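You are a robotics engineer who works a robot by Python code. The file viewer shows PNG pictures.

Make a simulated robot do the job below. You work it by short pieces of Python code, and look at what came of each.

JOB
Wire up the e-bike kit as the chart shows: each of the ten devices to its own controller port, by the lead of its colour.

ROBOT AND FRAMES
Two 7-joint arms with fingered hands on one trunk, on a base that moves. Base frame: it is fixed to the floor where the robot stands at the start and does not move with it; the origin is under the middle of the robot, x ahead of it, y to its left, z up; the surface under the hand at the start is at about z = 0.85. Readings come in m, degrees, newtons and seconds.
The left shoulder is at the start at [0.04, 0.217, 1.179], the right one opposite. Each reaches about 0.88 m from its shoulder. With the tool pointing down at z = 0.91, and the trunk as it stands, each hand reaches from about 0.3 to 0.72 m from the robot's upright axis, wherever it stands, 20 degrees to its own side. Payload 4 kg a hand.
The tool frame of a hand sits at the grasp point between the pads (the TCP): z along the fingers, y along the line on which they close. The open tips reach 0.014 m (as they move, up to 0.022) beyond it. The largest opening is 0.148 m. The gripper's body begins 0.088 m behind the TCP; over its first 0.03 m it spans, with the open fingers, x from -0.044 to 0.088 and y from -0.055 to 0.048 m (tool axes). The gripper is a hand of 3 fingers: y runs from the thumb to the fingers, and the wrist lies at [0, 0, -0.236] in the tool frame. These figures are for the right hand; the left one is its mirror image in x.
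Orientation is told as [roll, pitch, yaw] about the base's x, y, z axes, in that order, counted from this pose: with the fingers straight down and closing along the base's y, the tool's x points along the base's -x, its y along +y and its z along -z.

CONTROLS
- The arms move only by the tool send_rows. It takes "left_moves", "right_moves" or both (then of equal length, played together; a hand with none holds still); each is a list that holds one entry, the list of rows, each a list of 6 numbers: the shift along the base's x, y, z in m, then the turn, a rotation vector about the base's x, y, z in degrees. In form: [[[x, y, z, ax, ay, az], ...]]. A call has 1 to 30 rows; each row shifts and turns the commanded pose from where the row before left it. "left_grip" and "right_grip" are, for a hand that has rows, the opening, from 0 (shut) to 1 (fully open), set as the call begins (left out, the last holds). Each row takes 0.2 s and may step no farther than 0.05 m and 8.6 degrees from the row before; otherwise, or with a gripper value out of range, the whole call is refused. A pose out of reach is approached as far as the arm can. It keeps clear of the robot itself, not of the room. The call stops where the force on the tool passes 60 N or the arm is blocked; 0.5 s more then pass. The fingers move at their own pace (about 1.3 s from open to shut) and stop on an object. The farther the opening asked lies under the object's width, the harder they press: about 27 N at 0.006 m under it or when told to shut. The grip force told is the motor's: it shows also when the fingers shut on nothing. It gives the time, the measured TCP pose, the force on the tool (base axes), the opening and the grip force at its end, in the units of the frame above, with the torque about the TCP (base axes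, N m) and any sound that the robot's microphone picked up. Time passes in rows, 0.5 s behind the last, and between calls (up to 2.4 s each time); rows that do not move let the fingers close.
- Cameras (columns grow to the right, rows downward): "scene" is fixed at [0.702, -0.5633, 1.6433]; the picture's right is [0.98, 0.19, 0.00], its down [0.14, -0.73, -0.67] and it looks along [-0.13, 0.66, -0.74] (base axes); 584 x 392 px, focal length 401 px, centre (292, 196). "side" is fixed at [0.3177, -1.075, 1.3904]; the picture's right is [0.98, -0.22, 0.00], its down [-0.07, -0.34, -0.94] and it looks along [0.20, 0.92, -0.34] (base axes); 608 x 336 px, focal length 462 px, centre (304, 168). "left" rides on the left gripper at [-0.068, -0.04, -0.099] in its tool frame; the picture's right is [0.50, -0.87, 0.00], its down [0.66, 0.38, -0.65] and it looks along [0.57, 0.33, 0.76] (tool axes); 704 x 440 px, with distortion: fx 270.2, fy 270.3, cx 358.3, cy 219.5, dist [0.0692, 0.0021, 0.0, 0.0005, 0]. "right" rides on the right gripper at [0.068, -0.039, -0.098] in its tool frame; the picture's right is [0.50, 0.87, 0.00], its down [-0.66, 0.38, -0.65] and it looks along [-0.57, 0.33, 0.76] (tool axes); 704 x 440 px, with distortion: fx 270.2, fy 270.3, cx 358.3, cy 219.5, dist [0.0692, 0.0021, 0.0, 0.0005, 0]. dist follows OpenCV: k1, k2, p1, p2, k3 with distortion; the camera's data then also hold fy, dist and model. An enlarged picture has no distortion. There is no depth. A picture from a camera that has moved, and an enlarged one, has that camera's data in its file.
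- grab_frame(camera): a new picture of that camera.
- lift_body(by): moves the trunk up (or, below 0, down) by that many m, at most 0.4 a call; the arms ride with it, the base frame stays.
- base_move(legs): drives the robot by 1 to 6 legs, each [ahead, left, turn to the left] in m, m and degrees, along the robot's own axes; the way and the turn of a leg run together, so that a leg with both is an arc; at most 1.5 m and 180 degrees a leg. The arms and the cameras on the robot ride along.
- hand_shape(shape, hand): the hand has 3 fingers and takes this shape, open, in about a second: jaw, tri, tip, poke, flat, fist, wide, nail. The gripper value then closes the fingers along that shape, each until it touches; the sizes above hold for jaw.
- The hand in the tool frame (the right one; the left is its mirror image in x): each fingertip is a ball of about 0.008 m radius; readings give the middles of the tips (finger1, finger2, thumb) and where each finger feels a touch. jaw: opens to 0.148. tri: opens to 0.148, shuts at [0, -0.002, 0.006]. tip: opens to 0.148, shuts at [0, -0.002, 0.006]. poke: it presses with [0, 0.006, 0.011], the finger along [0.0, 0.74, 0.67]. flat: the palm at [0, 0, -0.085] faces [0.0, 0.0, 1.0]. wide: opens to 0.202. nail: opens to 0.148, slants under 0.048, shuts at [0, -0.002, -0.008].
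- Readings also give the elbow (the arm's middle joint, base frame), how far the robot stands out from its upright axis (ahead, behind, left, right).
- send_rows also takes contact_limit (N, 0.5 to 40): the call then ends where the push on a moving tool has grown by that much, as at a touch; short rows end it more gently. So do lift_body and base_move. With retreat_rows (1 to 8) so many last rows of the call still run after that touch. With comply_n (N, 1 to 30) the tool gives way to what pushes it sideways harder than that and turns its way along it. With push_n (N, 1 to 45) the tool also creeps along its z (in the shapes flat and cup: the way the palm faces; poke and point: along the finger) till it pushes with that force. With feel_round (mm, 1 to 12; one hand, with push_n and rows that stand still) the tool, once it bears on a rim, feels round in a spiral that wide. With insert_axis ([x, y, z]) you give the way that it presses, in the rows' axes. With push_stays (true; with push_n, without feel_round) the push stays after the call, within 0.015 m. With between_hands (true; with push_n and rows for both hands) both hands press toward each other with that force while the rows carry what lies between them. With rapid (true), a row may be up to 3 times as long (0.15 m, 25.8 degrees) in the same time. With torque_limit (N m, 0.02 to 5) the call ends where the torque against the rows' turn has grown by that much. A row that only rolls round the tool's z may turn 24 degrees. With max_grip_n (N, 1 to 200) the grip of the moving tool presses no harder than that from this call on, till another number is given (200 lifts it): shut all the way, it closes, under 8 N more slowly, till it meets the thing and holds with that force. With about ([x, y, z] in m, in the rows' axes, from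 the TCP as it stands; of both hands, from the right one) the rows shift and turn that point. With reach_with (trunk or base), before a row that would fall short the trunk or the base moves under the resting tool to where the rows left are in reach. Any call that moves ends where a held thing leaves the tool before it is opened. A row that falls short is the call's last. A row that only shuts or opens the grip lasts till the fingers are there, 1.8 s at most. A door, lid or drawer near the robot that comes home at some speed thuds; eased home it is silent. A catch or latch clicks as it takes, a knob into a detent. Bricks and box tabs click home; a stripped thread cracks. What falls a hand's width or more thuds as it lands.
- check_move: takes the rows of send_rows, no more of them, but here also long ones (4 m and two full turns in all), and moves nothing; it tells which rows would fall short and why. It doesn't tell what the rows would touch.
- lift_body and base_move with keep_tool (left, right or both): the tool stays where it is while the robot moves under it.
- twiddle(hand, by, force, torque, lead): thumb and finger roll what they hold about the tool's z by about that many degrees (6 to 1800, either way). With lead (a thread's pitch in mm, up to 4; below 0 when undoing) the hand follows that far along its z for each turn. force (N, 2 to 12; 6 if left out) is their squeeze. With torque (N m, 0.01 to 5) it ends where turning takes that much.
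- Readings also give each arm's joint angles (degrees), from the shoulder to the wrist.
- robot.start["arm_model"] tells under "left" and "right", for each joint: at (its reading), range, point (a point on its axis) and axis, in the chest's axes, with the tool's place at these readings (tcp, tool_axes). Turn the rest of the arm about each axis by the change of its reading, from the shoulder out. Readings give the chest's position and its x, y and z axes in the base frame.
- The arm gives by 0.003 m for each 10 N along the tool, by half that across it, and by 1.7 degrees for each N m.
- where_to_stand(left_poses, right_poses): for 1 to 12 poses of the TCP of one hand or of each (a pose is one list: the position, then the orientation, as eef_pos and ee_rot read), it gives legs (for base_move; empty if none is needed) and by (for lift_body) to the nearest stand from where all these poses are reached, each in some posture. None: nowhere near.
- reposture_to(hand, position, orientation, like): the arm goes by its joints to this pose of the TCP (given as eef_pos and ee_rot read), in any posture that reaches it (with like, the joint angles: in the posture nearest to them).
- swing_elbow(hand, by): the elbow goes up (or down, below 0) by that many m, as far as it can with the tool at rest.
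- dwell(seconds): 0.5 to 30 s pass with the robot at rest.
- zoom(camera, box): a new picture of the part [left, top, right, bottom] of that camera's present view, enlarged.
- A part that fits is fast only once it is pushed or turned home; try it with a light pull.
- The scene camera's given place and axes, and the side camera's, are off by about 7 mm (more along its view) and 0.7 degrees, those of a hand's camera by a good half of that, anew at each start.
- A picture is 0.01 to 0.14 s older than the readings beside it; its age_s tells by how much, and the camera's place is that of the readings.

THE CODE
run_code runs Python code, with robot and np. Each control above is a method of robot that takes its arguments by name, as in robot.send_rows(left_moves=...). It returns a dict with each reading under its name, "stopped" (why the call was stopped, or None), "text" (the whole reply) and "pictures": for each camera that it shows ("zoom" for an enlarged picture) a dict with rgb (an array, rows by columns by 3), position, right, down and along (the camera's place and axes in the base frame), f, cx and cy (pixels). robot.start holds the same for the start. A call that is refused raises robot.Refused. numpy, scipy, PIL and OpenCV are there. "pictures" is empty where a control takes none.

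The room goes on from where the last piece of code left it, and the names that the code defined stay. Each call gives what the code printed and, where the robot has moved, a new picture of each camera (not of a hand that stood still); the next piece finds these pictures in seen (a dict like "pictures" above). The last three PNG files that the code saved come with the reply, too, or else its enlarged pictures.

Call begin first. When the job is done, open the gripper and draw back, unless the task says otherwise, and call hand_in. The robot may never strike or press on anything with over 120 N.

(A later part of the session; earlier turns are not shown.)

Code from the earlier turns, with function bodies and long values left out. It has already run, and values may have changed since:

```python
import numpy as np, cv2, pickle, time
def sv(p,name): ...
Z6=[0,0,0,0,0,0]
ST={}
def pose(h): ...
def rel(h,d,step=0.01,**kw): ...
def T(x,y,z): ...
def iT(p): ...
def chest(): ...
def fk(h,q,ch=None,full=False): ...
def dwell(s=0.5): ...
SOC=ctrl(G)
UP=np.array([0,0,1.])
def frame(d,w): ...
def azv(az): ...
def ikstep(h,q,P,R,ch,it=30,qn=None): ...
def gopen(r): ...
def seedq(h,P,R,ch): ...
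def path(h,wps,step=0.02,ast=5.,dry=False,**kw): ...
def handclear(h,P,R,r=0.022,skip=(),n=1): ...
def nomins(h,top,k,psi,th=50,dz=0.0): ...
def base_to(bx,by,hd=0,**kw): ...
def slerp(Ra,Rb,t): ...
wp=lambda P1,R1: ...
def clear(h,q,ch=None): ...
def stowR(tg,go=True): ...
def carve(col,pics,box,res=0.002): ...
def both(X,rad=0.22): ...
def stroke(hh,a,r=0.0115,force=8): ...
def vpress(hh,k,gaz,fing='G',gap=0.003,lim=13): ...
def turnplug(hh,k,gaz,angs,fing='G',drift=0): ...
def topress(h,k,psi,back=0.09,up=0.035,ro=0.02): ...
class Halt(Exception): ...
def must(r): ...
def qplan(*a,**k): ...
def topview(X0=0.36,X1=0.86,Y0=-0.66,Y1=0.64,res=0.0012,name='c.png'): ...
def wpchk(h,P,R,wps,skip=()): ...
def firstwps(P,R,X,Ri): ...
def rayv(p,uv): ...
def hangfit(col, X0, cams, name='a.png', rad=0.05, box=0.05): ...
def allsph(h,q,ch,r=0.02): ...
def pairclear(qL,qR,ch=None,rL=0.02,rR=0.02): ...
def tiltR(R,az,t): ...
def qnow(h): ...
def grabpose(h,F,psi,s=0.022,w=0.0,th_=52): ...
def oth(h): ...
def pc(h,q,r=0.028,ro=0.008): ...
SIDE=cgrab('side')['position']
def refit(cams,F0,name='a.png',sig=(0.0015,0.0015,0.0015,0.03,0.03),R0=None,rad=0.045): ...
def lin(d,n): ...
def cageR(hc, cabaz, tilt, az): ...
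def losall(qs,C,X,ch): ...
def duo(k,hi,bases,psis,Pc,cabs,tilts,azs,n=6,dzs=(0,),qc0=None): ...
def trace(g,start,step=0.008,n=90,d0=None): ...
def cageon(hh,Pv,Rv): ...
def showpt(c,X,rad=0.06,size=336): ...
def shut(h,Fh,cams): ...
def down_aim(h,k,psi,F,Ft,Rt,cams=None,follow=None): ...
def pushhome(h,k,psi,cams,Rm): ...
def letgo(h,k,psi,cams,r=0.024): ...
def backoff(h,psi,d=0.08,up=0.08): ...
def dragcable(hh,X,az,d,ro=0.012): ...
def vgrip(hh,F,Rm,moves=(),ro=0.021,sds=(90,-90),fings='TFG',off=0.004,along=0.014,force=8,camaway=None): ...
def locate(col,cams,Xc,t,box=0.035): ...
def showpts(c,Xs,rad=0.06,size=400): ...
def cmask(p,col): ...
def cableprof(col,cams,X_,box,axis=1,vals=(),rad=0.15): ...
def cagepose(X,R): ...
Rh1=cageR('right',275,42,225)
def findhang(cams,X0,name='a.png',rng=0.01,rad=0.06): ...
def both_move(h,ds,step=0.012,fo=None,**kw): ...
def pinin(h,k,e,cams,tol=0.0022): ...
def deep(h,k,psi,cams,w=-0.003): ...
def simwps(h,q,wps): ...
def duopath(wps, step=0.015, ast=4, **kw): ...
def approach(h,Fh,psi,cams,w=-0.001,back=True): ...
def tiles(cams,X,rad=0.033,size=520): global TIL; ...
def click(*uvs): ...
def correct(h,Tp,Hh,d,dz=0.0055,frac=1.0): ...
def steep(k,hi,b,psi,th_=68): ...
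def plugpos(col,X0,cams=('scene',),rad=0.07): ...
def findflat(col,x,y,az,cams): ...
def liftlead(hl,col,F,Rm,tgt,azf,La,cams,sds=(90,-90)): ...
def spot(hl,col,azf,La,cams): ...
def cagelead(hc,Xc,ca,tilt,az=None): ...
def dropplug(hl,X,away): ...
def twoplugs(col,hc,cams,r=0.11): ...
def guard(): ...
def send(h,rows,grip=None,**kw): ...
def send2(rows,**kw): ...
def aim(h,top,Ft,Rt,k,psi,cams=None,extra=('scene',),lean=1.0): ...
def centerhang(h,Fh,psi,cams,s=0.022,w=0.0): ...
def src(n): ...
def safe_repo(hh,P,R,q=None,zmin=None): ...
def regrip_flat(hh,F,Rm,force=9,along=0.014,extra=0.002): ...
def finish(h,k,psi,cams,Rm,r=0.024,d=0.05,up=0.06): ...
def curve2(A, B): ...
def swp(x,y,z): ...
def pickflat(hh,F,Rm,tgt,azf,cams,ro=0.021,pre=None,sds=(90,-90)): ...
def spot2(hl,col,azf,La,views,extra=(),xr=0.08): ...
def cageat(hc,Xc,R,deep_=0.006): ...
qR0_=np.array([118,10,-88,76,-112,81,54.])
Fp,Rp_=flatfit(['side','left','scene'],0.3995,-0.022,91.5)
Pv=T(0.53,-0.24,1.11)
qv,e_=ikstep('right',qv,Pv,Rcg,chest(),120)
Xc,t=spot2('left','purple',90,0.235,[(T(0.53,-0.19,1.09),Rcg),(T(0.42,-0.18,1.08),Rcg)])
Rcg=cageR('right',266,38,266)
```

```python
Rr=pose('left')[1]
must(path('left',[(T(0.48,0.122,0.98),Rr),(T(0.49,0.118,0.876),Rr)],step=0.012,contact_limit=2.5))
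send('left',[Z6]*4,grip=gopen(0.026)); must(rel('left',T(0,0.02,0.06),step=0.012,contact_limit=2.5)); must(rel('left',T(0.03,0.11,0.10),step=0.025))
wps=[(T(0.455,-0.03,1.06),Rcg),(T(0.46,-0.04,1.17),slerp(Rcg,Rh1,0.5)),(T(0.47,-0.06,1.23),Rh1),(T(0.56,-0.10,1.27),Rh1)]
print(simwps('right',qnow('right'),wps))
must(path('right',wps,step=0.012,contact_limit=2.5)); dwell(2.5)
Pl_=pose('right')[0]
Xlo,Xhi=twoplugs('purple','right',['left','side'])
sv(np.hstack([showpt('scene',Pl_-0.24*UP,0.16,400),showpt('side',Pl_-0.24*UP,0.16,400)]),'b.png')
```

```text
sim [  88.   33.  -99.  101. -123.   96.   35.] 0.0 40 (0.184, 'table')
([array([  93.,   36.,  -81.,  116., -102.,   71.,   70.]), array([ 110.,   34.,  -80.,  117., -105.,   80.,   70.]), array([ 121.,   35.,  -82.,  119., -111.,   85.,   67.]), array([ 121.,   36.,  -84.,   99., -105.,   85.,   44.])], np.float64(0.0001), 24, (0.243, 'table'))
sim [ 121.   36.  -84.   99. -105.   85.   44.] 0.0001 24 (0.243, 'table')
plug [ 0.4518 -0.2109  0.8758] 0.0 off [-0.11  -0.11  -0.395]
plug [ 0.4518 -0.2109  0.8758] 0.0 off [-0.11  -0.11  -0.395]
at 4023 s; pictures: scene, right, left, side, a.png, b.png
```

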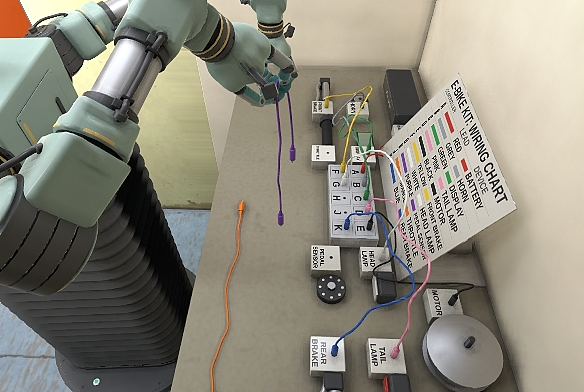

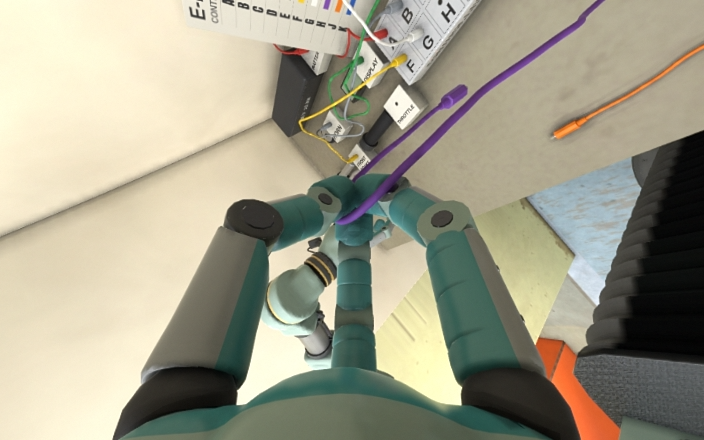

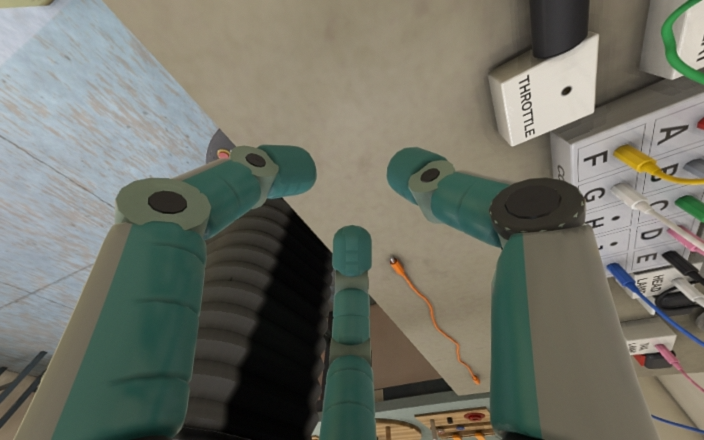

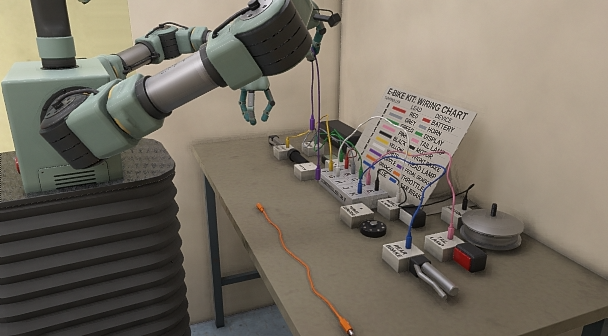

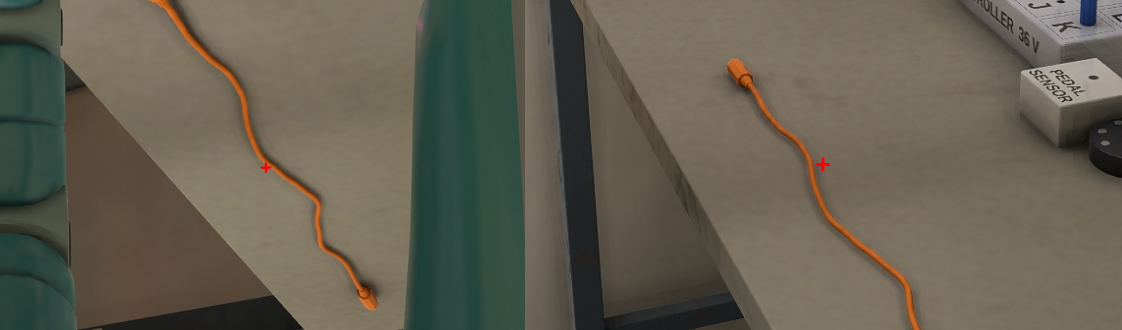

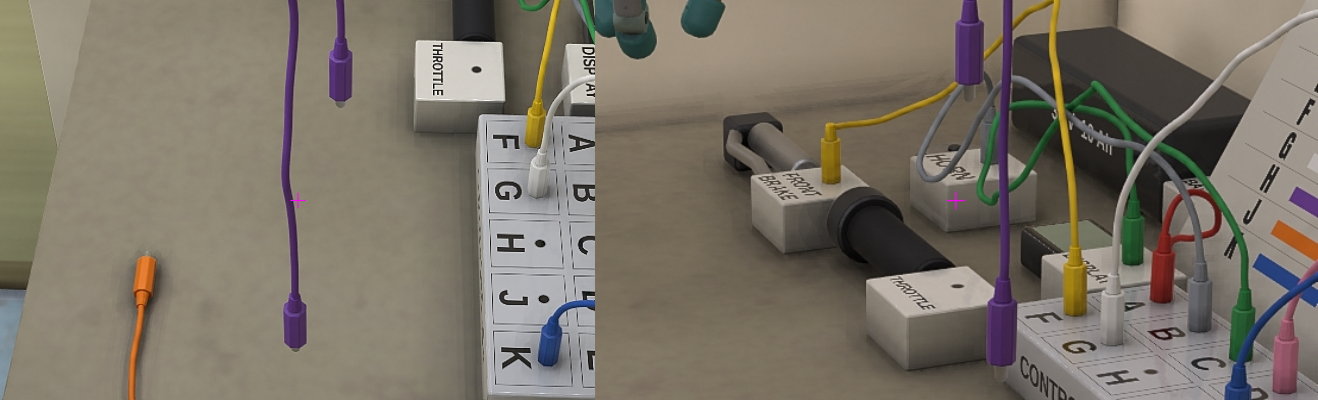

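```python
Xlo,Xhi=twoplugs('purple','right',['scene','side'])
print('PED'); o=duo('PED','left',[(0.07,by,hd) for by in (-0.2,-0.25) for hd in (5,10,15)],[170,180],T(0.668,-0.125,1.21),[275],[42],[225],qc0=qR0_,n=8)
print('H'); o=duo('H','left',[(0.07,by,hd) for by in (-0.2,-0.25) for hd in (5,10,15)],[175,180],T(0.70,-0.085,1.06),[275],[40],[255],qc0=qR0_,n=8)
```

```text
plug [ 0.5838 -0.0609  1.0678] 4.5 off [ 0.022  0.04  -0.203]
plug [ 0.5628 -0.1509  0.9778] 4.0 off [ 0.001 -0.05  -0.293]
PED
49.6 (0.07, -0.25, 15) 0 180 (275, 42, 225) [99, 0, -120, 90, -141, 63, -103] [115, 26, -90, 91, -115, 78, 58] (0.164, 'table') (0.312, 'table') (0.093, 'arm', 'f1k2') (0.017, 'lf2k1') (0.0007, 'Ttip', 'PED')
49.2 (0.07, -0.2, 10) 0 170 (275, 42, 225) [99, 3, -119, 92, -141, 60, -106] [114, 27, -88, 92, -112, 77, 53] (0.157, 'cableK') (0.309, 'table') (0.095, 'arm', 'f1k2') (0.015, 'lf2k1') (0.0007, 'Ttip', 'PED')
48.9 (0.07, -0.2, 10) 0 180 (275, 42, 225) [100, 0, -121, 90, -141, 67, -98] [114, 27, -88, 92, -112, 77, 53] (0.164, 'table') (0.309, 'table') (0.094, 'arm', 'f1k2') (0.017, 'lf2k1') (0.0007, 'Ttip', 'PED')
48.1 (0.07, -0.25, 15) 0 170 (275, 42, 225) [102, 2, -125, 91, -136, 49, -104] [115, 26, -90, 91, -115, 78, 58] (0.157, 'cableK') (0.312, 'table') (0.095, 'arm', 'f1k2') (0.015, 'lf2k1') (0.0007, 'Ttip', 'PED')
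47.9 (0.07, -0.2, 5) 0 170 (275, 42, 225) [102, 7, -124, 97, -142, 59, -99] [112, 21, -87, 87, -111, 76, 49] (0.157, 'cableK') (0.334, 'cableREAR') (0.093, 'arm', 'f2k2') (0.015, 'lf2k1') (0.0007, 'Ttip', 'PED')
47.5 (0.07, -0.25, 10) 0 170 (275, 42, 225) [99, 10, -119, 96, -143, 58, -108] [113, 19, -88, 86, -113, 77, 55] (0.157, 'cableK') (0.311, 'table') (0.095, 'arm', 'f1k2') (0.015, 'lf2k1') (0.0007, 'Ttip', 'PED')
46.8 (0.07, -0.2, 5) 0 180 (275, 42, 225) [101, 4, -122, 95, -143, 69, -95] [112, 21, -87, 87, -111, 76, 49] (0.164, 'table') (0.334, 'cableREAR') (0.093, 'arm', 'f1k2') (0.017, 'lf2k1') (0.0007, 'Ttip', 'PED')
46.8 (0.07, -0.25, 10) 0 180 (275, 42, 225) [100, 6, -121, 95, -143, 66, -99] [113, 19, -88, 86, -113, 77, 55] (0.164, 'table') (0.311, 'table') (0.093, 'arm', 'f1k2') (0.017, 'lf2k1') (0.0007, 'Ttip', 'PED')
H
50.0 (0.07, -0.2, 10) 0 175 (275, 40, 255) [97, 23, -116, 91, -137, 54, -121] [92, 22, -83, 74, -98, 69, 35] (0.131, 'cableG') (0.205, 'cableREAR') (0.063, 'palm', 'f2k1') (0.013, 'rarm') (0.0011, 'Ttip', 'ctrl')
50.0 (0.07, -0.2, 15) 0 175 (275, 40, 255) [96, 17, -115, 85, -133, 52, -125] [93, 30, -84, 80, -100, 68, 40] (0.131, 'cableG') (0.2, 'cableREAR') (0.063, 'palm', 'f2k1') (0.017, 'lf2k1') (0.0011, 'Ttip', 'ctrl')
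50.0 (0.07, -0.25, 5) 0 175 (275, 40, 255) [97, 36, -116, 96, -138, 53, -125] [92, 7, -83, 60, -97, 70, 30] (0.131, 'cableG') (0.212, 'cableREAR') (0.063, 'palm', 'f2k1') (0.013, 'rarm') (0.0011, 'Ttip', 'ctrl')
50.0 (0.07, -0.25, 10) 0 175 (275, 40, 255) [96, 29, -115, 90, -135, 51, -128] [92, 15, -83, 67, -99, 69, 36] (0.131, 'cableG') (0.205, 'cableREAR') (0.063, 'palm', 'f2k1') (0.015, 'rarm') (0.0011, 'Ttip', 'ctrl')
50.0 (0.07, -0.25, 15) 0 175 (275, 40, 255) [95, 22, -114, 85, -131, 50, -132] [93, 23, -84, 74, -101, 68, 41] (0.131, 'cableG') (0.199, 'cableREAR') (0.063, 'palm', 'f2k1') (0.017, 'lf2k1') (0.0011, 'Ttip', 'ctrl')
48.8 (0.07, -0.2, 15) 0 180 (275, 40, 255) [96, 15, -116, 85, -136, 56, -119] [93, 30, -84, 80, -100, 68, 40] (0.134, 'cableG') (0.2, 'cableREAR') (0.059, 'palm', 'f2k1') (0.018, 'lf2k1') (0.0011, 'Ttip', 'ctrl')
48.8 (0.07, -0.25, 10) 0 180 (275, 40, 255) [97, 28, -116, 91, -138, 55, -121] [92, 15, -83, 67, -99, 69, 36] (0.134, 'cableG') (0.205, 'cableREAR') (0.059, 'palm', 'f2k1') (0.015, 'rarm') (0.0011, 'Ttip', 'ctrl')
48.8 (0.07, -0.25, 15) 0 180 (275, 40, 255) [95, 21, -115, 85, -134, 53, -125] [93, 23, -84, 74, -101, 68, 41] (0.134, 'cableG') (0.199, 'cableREAR') (0.059, 'palm', 'f2k1') (0.018, 'lf2k1') (0.0011, 'Ttip', 'ctrl')
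at 4023 s; pictures: a.png
```

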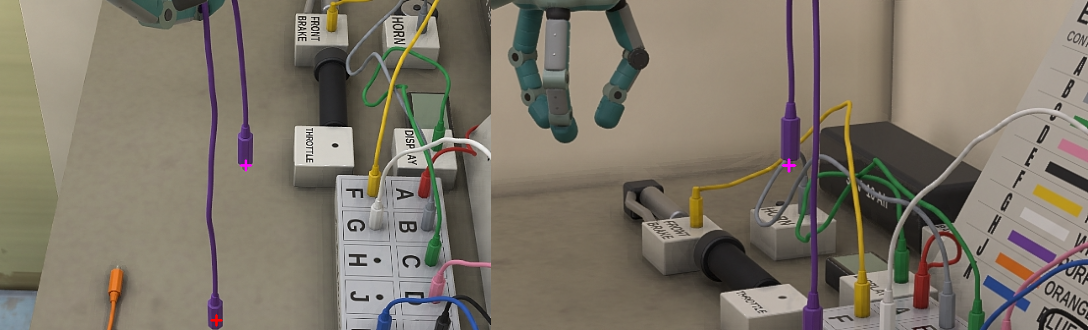

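```python
h='left'; hc='right'; k='PED'; psi=177; cams=['left','side']; off=T(0.001,-0.05,-0.293)
must(path(h,[(T(0.52,0.14,1.07),pose(h)[1])],step=0.02))
r=base_to(0.07,-0.2,12,keep_tool='both'); print(r['stopped'],'cut short' in r['text'])
for hh in ('left','right'): print(hh,iT(pose(hh)[0]),qnow(hh).round(0),clear(hh,qnow(hh)))
Ft_=T(0.665,-0.176,0.928); Pg,Rg=grabpose(h,Ft_,psi); Pa=T(0.55,0.10,1.06)
qg=seedq(h,Pg,Rg,chest()); qa,e_=ikstep(h,qg,Pa,Rg,chest(),80); print(qg.round(0),qa.round(0),e_,qnow(h).round(0))
must(path(hc,[(Ft_-off+T(-0.02,0.0,0.02),Rh1),(Ft_-off,Rh1)],step=0.008,contact_limit=2.5))
q0=qnow(h)
for s in np.linspace(0,1,6):
    qq=q0+(qa-q0)*s; print(iT(fk(h,qq,chest())[0]),clear(h,qq),pc(h,qq,0.03,0.03))
```

```text
sim [ 109.   32.  -97.   89. -111.  114.   16.] 0.0 48 (0.207, 'wall')
base [ 0.07   -0.2025 12.3   ]
None False
left [0.5187 0.1421 1.0693] [ 112.   42. -100.   95. -112.  114.    4.] (0.255, 'wall')
right [ 0.5618 -0.0994  1.2699] [ 124.   27.  -83.  107. -113.   89.   67.] (0.337, 'table')
[ 105.   -1. -118.   94. -138.   68. -103.] [ 127.   47. -126.  125. -127.   61. -125.] 3.6937790600693435e-05 [ 112.   42. -100.   95. -112.  114.    4.]
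sim [ 115.   30.  -88.   95. -114.   81.   54.] 0.0 42 (0.311, 'table')
[0.5155 0.1404 1.071 ] (0.255, 'wall') (0.193, 'arm', 'f2k2')
[0.5344 0.1502 1.0648] (0.252, 'wall') (0.188, 'arm', 'f2k2')
[0.5496 0.1513 1.0628] (0.249, 'wall') (0.188, 'arm', 'f2k2')
[0.5588 0.1428 1.0624] (0.246, 'wall') (0.148, 'cam', 'f2k1')
[0.5597 0.1253 1.0618] (0.243, 'wall') (0.16, 'cam', 'f2k1')
[0.5504 0.0999 1.0599] (0.241, 'wall') (0.192, 'f2k2', 'f2k1')
at 4035 s; pictures: scene, right, left, side
```

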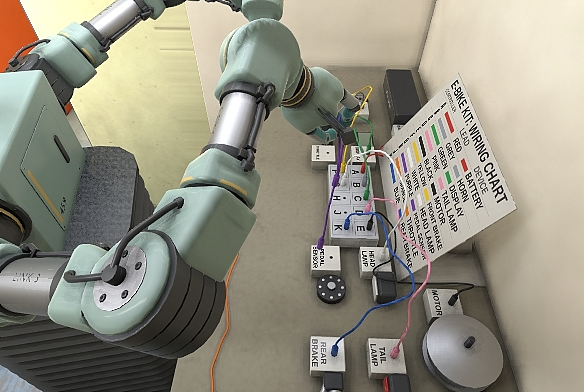

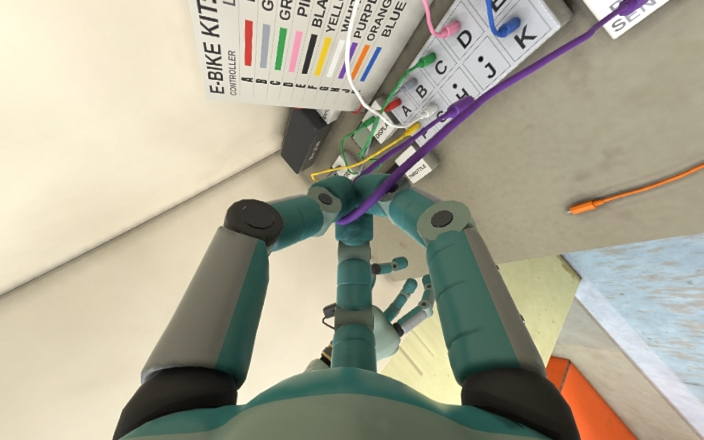

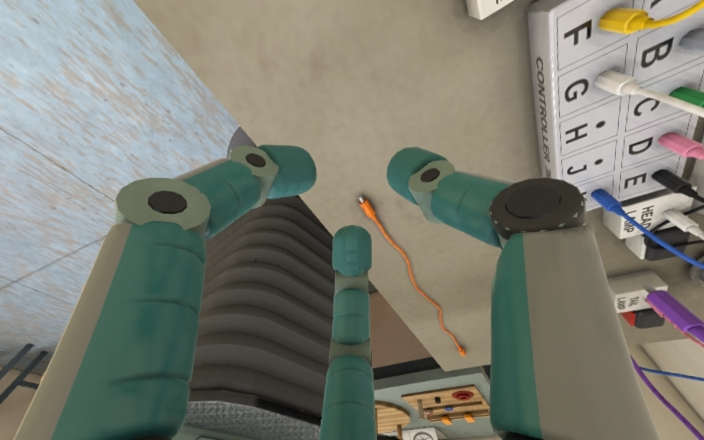

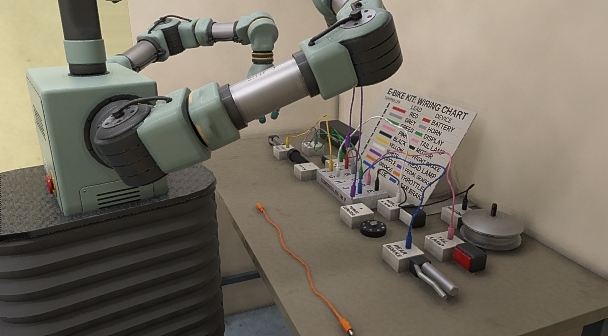

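```python
safe_repo(h,Pa,Rg,qa)
X0=pose(hc)[0]+off
Pg,Rg=grabpose(h,X0,psi); P0=Pg+0.085*azv(psi)+0.015*UP
print(simwps(h,qnow(h),[(T(0.56,-0.05,1.0),Rg),(P0,Rg)]))
must(path(h,[(T(0.56,-0.05,1.0),Rg),(P0,Rg)],step=0.018,contact_limit=4)); dwell(1.5)
Fh,Rh=findhang(['side','scene'],X0)
```

```text
repo [ 127.   47. -126.  125. -127.   61. -125.] (0.241, 'wall') (0.146, 'cam', 'f2k1') 1.06
([array([ 113.,   23., -117.,  125., -145.,   75., -102.]), array([ 108.,    3., -115.,  114., -147.,   81.,  -94.])], np.float64(0.0), 17, (0.221, 'table'))
sim [ 108.    3. -115.  114. -147.   81.  -94.] 0.0 17 (0.221, 'table')
hang [ 0.6673 -0.1787  0.9235] d [ 0.01   0.019 -1.   ] 188 [124, 81]
at 4054 s; pictures: scene, left, side, a.png
```

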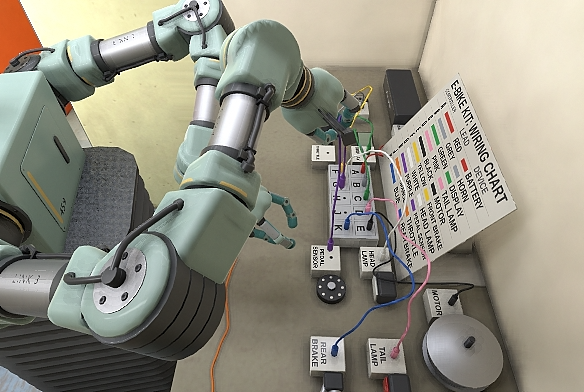

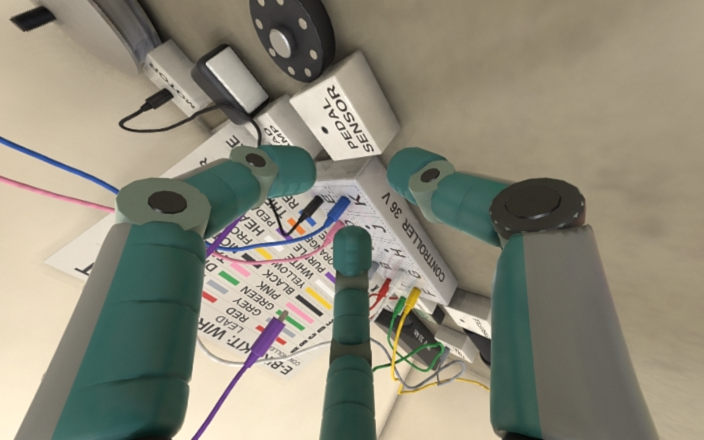

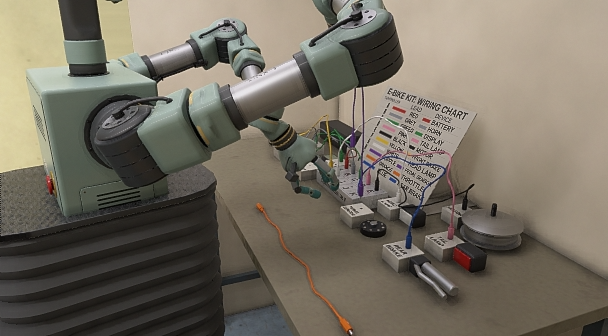

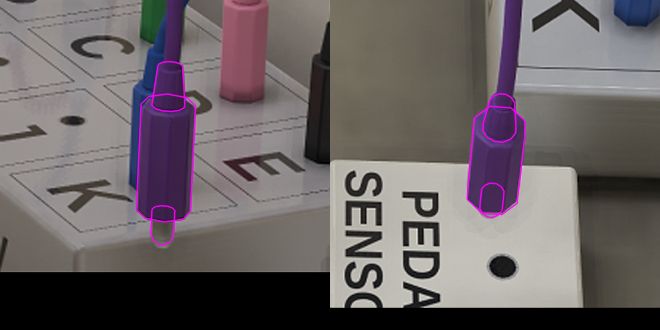

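```python
Fh=approach(h,Fh,psi,cams,w=-0.0018)
```

```text
pair (0.078, 'arm', 'f1k2') (0.0299, 'Ttip', 'PED')
sim [ 105.    1. -117.  101. -143.   72.  -99.] 0.0 18 (0.205, 'table')
face [ 0.6679 -0.1777  0.9233] d [-0.002  0.    -1.   ] 180 [120, 68]
e [ 6.3  0.  -1.5]
face [ 0.6683 -0.1769  0.9224] d [ 0.003  0.    -1.   ] 178 [120, 63]
e [ 3.6  1.8 -0.1]
face [ 0.6671 -0.1793  0.9238] d [-0.003 -0.    -1.   ] 173 [114, 64]
e [-0.7 -0.9  0.1]
at 4064 s; pictures: scene, left, side, a.png
```

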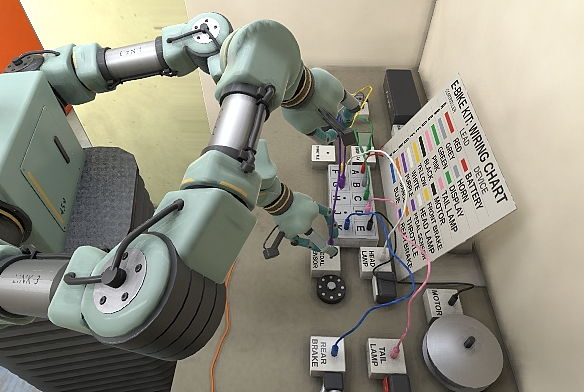

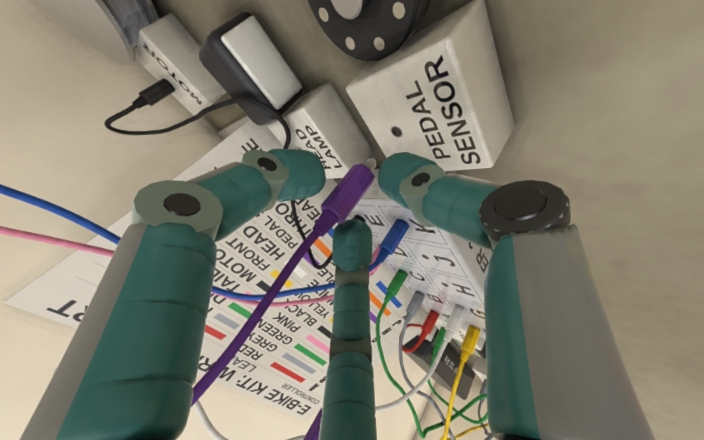

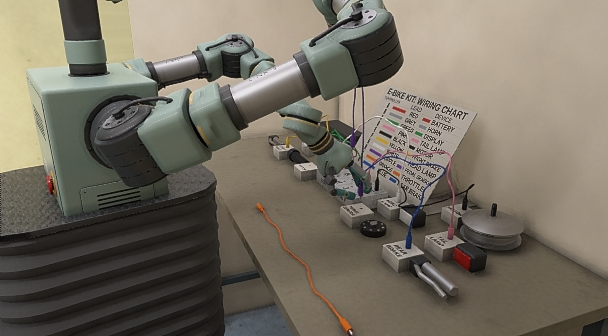

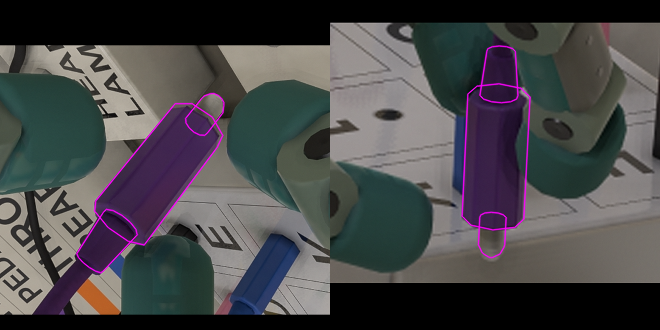

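```python
F,Ft,Rt=shut(h,Fh,cams)
assert ST[h+'_touch'] is not None
d_=SOC[k]+0.032*UP-F
both_move(h,[d_],step=0.008,fo=[d_-0.004*UP-T(0.004,0,0)],contact_limit=3); F=F+d_
e,Ft,Rt=down_aim(h,k,psi,F,Ft,Rt,cams=cams); print(qnow(h).round(0))
```

```text
4066.0 gf 13.8 gap 0.0118 [[-0.011, 0.0052, 0.0052], [0.0117, 0.0047, 0.0048], [-0.0001, -0.0102, 0.0038]] [[-0.0063, 0.0045, 0.0052], [0.0072, 0.0036, 0.0054], [0.001, -0.0051, 0.0059]]
face [ 0.6677 -0.1784  0.9239] d [ 0.15  -0.005 -0.989] 73 [38, 34]
pinch-plug [ 1.8 -0.3 21.7]
4068.8 d [ 0.18  -0.001 -0.984] x [-0.9 -0.3  0.   1.7 -0.4] score 65 [36, 35] | theta 62 pinch [-19.5  -0.   -1.9] | tip-hole [ 3.1  1.7 13.4] [(1, [-0.2, -0.8, -0.7]), (1, [0.1, -0.0, 0.1])]
4070.5 d [ 0.008  0.004 -1.   ] x [-0.1 -0.2 -0.1  0.6 -0.8] score 60 [32, 29] | theta 63 pinch [-19.5  -0.2  -1.7] | tip-hole [-1.1 -0.8  6.5] [(1, [0.3, -2.1, -0.9]), (1, [0.1, -0.1, -0.0])]
4071.1 d [ 0.02   0.009 -1.   ] x [ 0.2 -0.2 -0.1  0.5 -0.9] score 58 [32, 27] | theta 63 pinch [-19.6  -0.1  -1.6] | tip-hole [ 0.3 -0.8  5.3] [(1, [-0.6, -0.6, -0.8]), (1, [0.0, -0.0, 0.0])]
e [-0.3  0.7 -5.1]
[ 100.   -2. -115.   82. -123.   67. -120.]
at 4071 s; pictures: scene, right, left, side, b.png, a.png
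```

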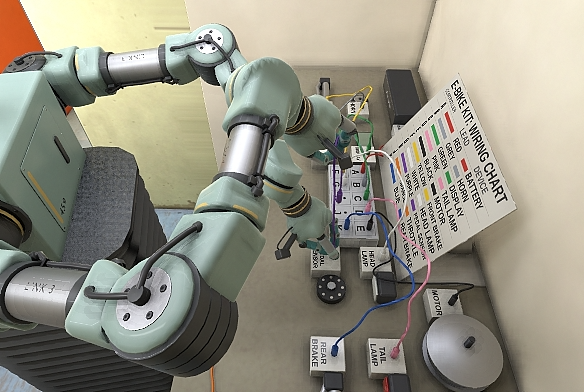

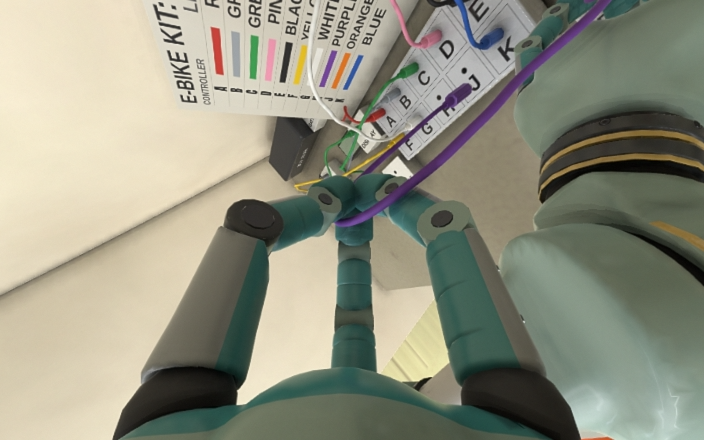

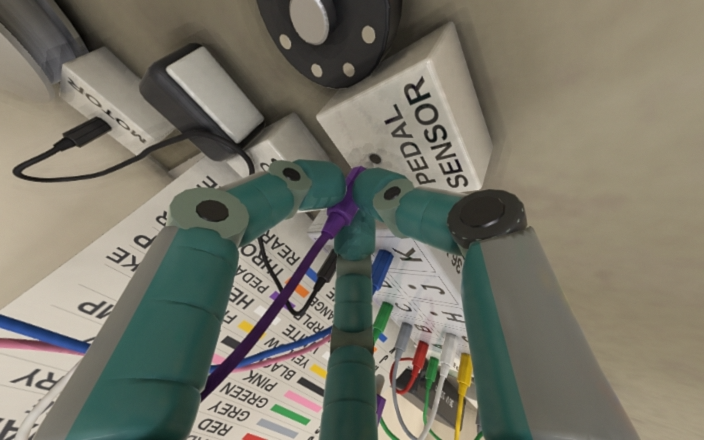

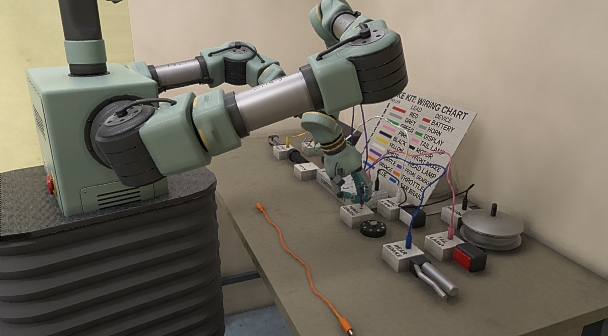

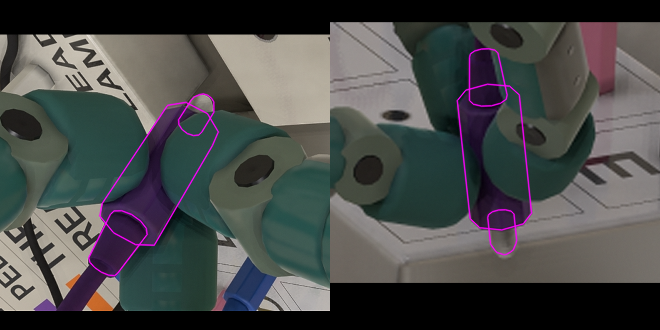

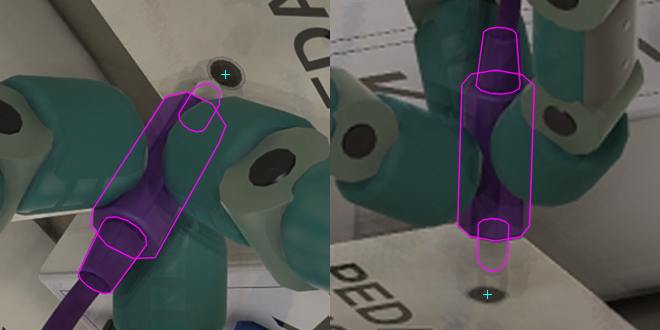

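```python
try: F,Rm=pinin(h,k,e,cams,tol=0.0025)
except Halt: print('check failed')
tiles(cams,SOC[k]+0.004*UP,rad=0.016,size=380)
```

```text
pin in F [-0.8  0.3  4.1] True
reg [None, None]
PED face-hole mm [0.3 1.  6.9] d [-0.016 -0.004 -1.   ] 40 [33, 29]
at 4073 s; pictures: scene, left, side, c.png, a.png
```

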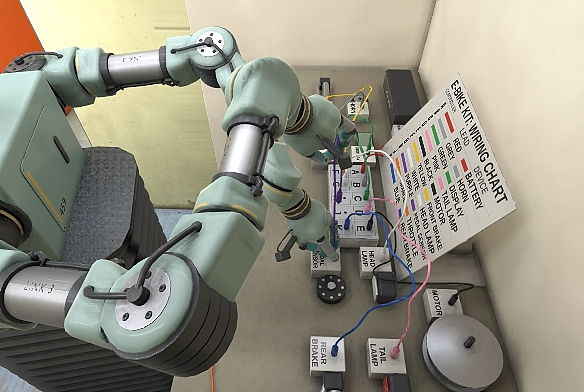

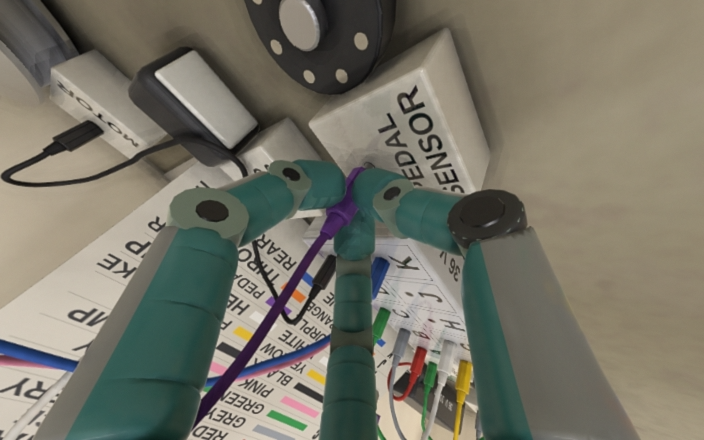

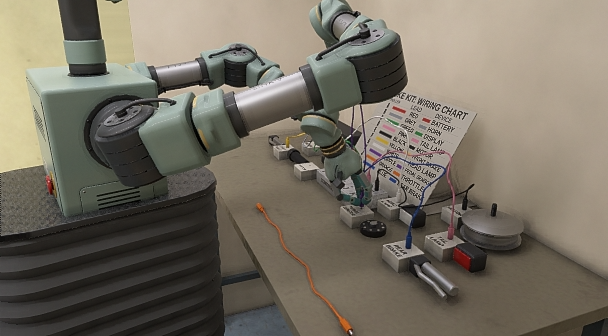

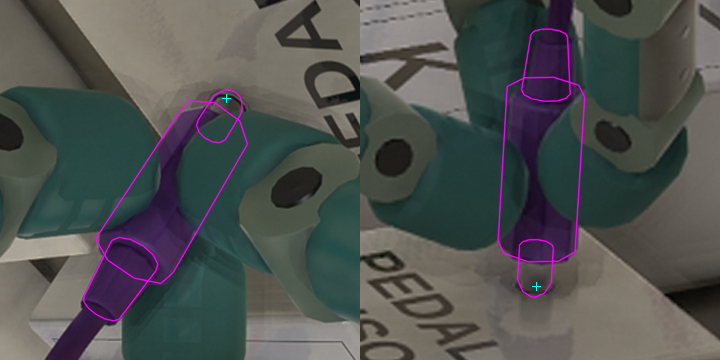

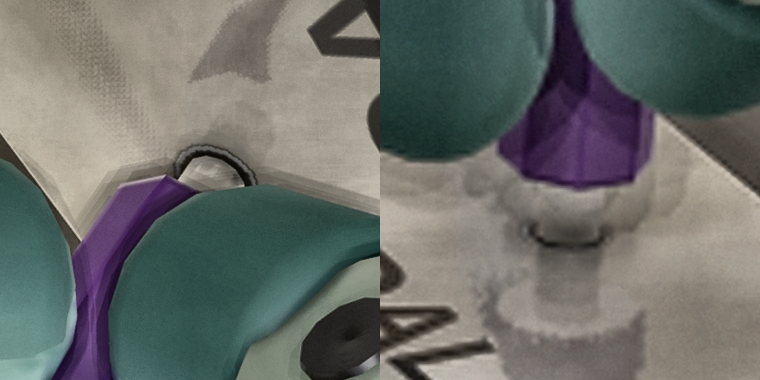

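```python
finish(h,k,psi,cams,frame(-UP,azv(180)),r=0.023)
```

```text
4073.9 [ 0.6686 -0.1759  0.9119] F [-1.   0.9  7.7] gf 15.3 [[-0.0061, 0.0058, 0.0053], [0.0067, 0.0049, 0.0054], [0.0008, -0.0044, 0.0066]]
4074.8 [ 0.6685 -0.1746  0.9098] F [-0.2  0.3 11.2] gf 15.7 [[-0.0059, 0.0066, 0.0051], [0.0067, 0.0063, 0.0036], [0.001, -0.003, 0.0062]]
  >> heard: snap
4075.8 [ 0.6658 -0.1748  0.9053] F [-2.2 -0.3 12. ] gf 16.1 [[-0.006, 0.0064, 0.0047], [0.0072, 0.0065, 0.0038], [0.0, -0.0029, 0.0061]]
snap
home [ 0.6658 -0.1748  0.9049] [-3.2  0.3 14. ] True
reg [None, None]
PED face-hole mm [-0.4  1.1 -0.5] d [-0.019  0.007 -1.   ] 33 [27, 16]
unloaded [-0.3 -1.   5. ]
[0.3 0.8 1.4] [None, None, [0.004, -0.0275, 0.0154]]
PED face-hole mm [0.1 0.2 0.2] d [ 0.067  0.035 -0.997] 123 [91, 47]
at 4088 s; pictures: scene, left, side, a.png
```

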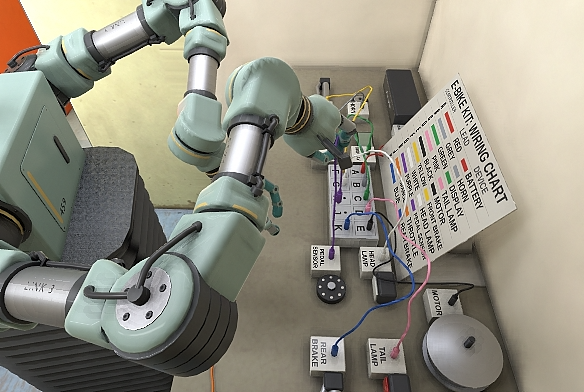

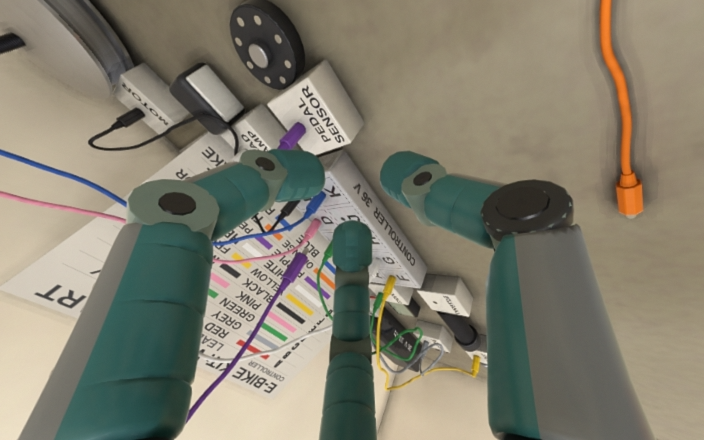

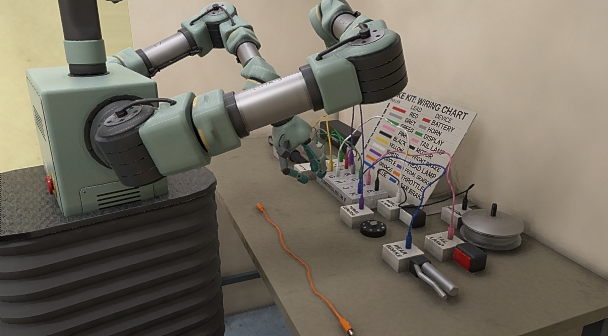

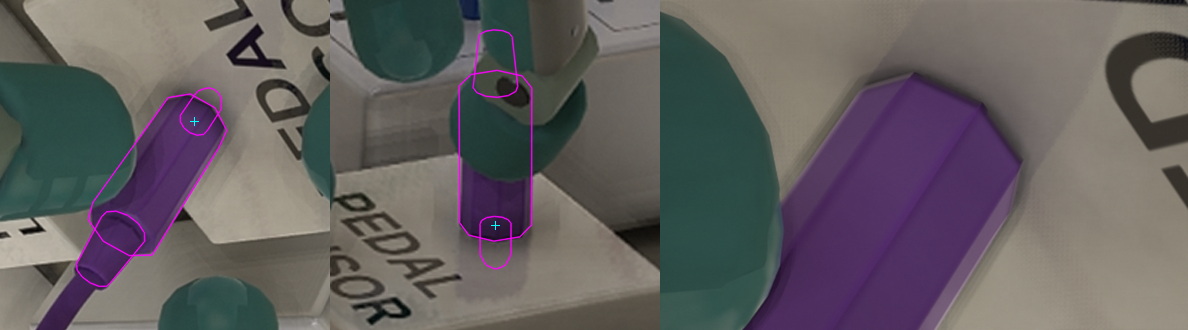

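```python
k='H'; psi=177
X0=T(0.672,-0.015,0.934); Pg,Rg=grabpose(h,X0,psi); P0=Pg+0.10*azv(psi)+0.03*UP
Rh2=cageR('right',275,42,252); Rh3=cageR('right',275,41,255)
Pc1=X0-T(0.022,0.04,-0.203)
ql,_=ikstep(h,qnow(h),Pg,Rg,chest(),80); qr,_=ikstep(hc,qnow(hc),Pc1,Rh2,chest(),80); print(ql.round(0),qr.round(0),pairclear(ql,qr,None,0.028,0.008),losall({h:ql,hc:qr},SIDE,X0+0.015*UP,chest()),handclear(h,Pg,Rg,0.028))
must(path(h,[(P0,Rg)],step=0.02,contact_limit=5))
must(path(hc,[(T(0.658,-0.09,1.16),Rh2),(Pc1,Rh2)],step=0.008,contact_limit=2.5)); dwell(2)
Fh,Rh=findhang(['side','left'],X0)
```

```text
[ 106.   22. -120.  102. -138.   59. -113.] [ 100.   25.  -81.   88. -105.   72.   52.] (0.042, 'arm', 'f2k2') (0.006, 'lf2k1') (0.0424, 'f1tip', 'plugG')
sim [ 113.   29. -122.  126. -147.   70. -102.] 0.0 17 (0.239, 'table')
sim [ 100.   25.  -82.   88. -104.   72.   52.] 0.0 48 (0.239, 'cableREAR')
hang [ 0.6653 -0.0166  0.9298] d [-0.    -0.007 -1.   ] 146 [135, 19]
at 4102 s; pictures: scene, right, left, side, a.png
```

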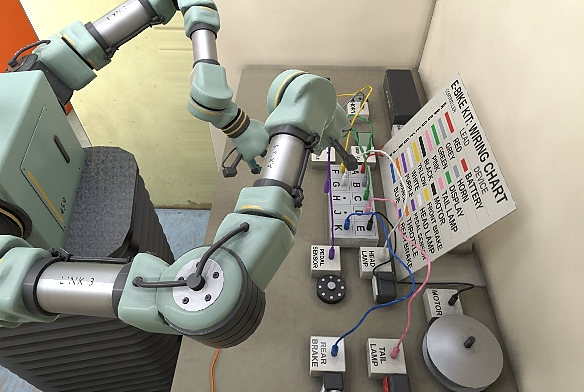

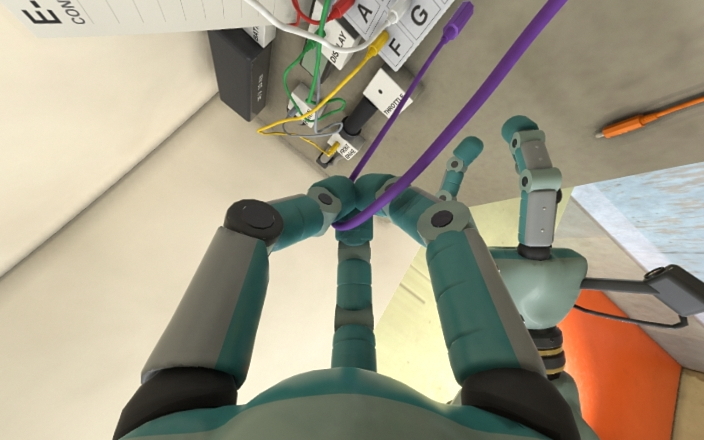

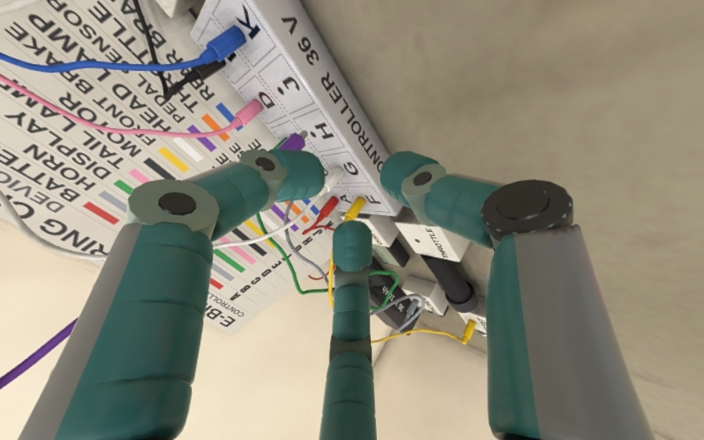

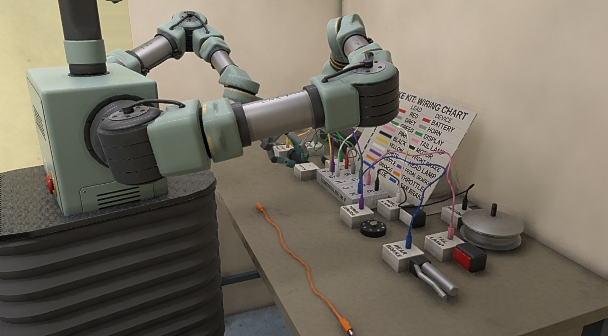

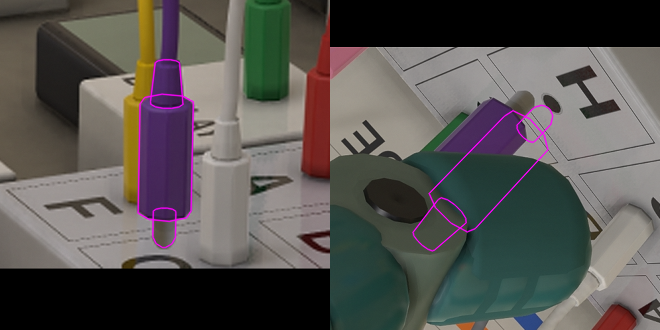

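```python
Fh,Rh=findhang(['side','scene'],Fh+T(-0.002,-0.006,0.003),name='b.png')
Fh=approach(h,Fh,psi,cams,w=-0.0018)
```

```text
hang [ 0.6625 -0.0224  0.9323] d [ 0.002 -0.002 -1.   ] 195 [133, 80]
pair (0.047, 'arm', 'f2k2') (0.0492, 'Ttip', 'ctrl')
sim [ 106.   24. -120.  112. -145.   64. -107.] 0.0 16 (0.21, 'table')
face [ 0.662  -0.0223  0.9333] d [-0.002  0.    -1.   ] 176 [123, 72]
e [ 4.7 -0.3  2.1]
face [ 0.6625 -0.021   0.9323] d [-0.011  0.001 -1.   ] 167 [112, 67]
e [ 1.3  0.5 -1.5]
face [ 0.6627 -0.0202  0.9323] d [-0.01   0.005 -1.   ] 165 [102, 67]
e [ 1.  1. -1.]
at 4112 s; pictures: scene, left, side, b.png, a.png
```

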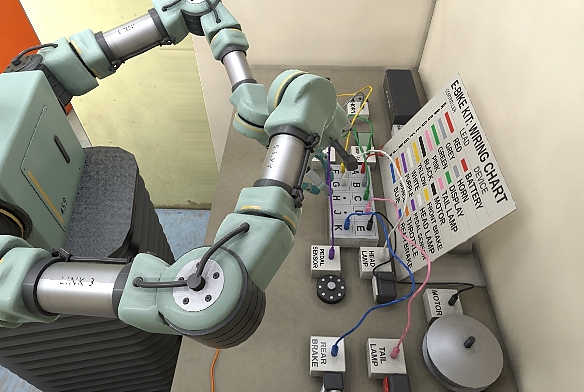

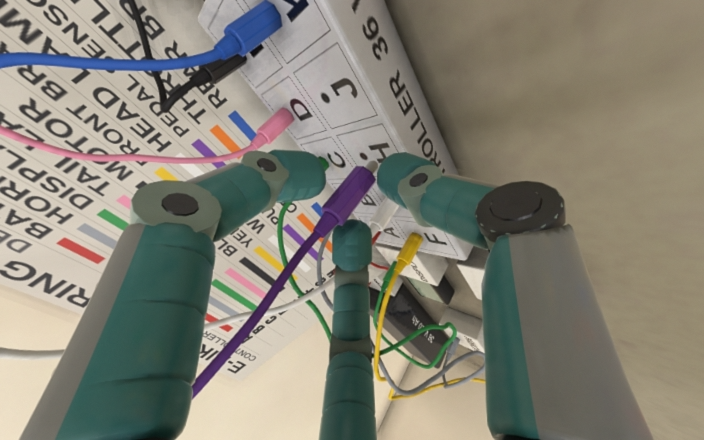

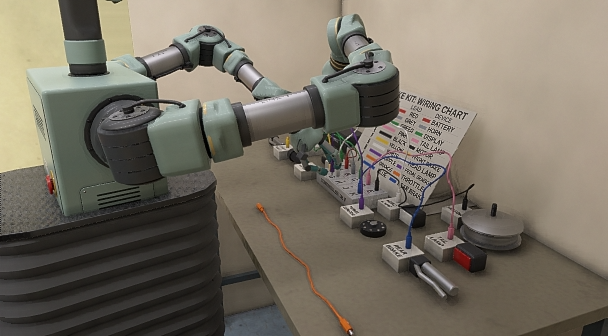

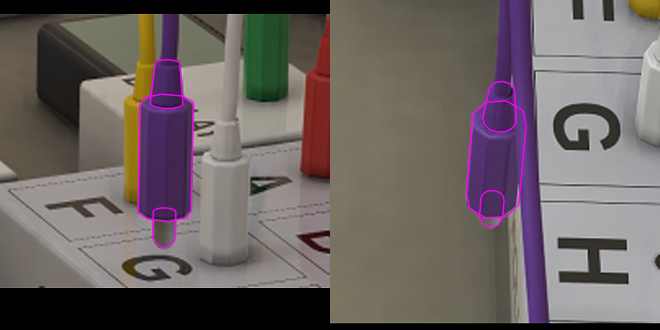

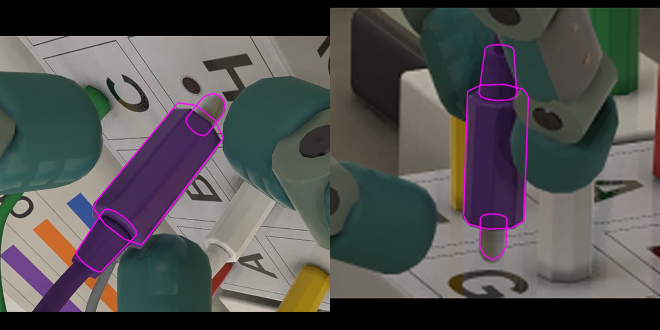

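```python
F,Ft,Rt=shut(h,Fh,cams)
assert ST[h+'_touch'] is not None
X2,R2=nomins(h,'T',k,psi,64); ql,_=ikstep(h,qnow(h),X2,R2,chest(),80)
for C in [T(0.705,-0.075,1.075),T(0.72,-0.075,1.075),T(0.72,-0.085,1.07)]:
    qr,_=ikstep(hc,qnow(hc),C,Rh3,chest(),80); print(iT(C),pairclear(ql,qr,None,0.022,0.008),losall({h:ql,hc:qr},SIDE,SOC[k]+0.003*UP,chest()),losall({hc:qr},SIDE,SOC[k]+0.04*UP,chest()),handclear(hc,C,Rh3,0.008))
```

```text
4114.3 gf 13.8 gap 0.0105 [[-0.0122, 0.0061, 0.0052], [0.0118, 0.0061, 0.0052], [-0.0004, -0.0081, 0.0042]] [[-0.0058, 0.0062, 0.0053], [0.0068, 0.0055, 0.0051], [-0.0001, -0.0021, 0.0072]]
face [ 0.6655 -0.0208  0.9328] d [ 0.101 -0.06  -0.993] 71 [30, 61]
pinch-plug [-2.  -0.5 22.4]
[ 0.705 -0.075  1.075] (0.027, 'arm', 'f2k2') (0.019, 'lf2k1') (0.003, 'rarm') (0.1282, 'f1k1', 'plugK')
[ 0.72  -0.075  1.075] (0.039, 'arm', 'f2k2') (0.019, 'lf2k1') (0.005, 'rarm') (0.1278, 'f1k1', 'plugK')
[ 0.72  -0.085  1.07 ] (0.045, 'arm', 'f2k2') (0.019, 'lf2k1') (-0.0, 'rarm') (0.123, 'f1k1', 'plugK')
at 4114 s; pictures: scene, left, side, b.png
```

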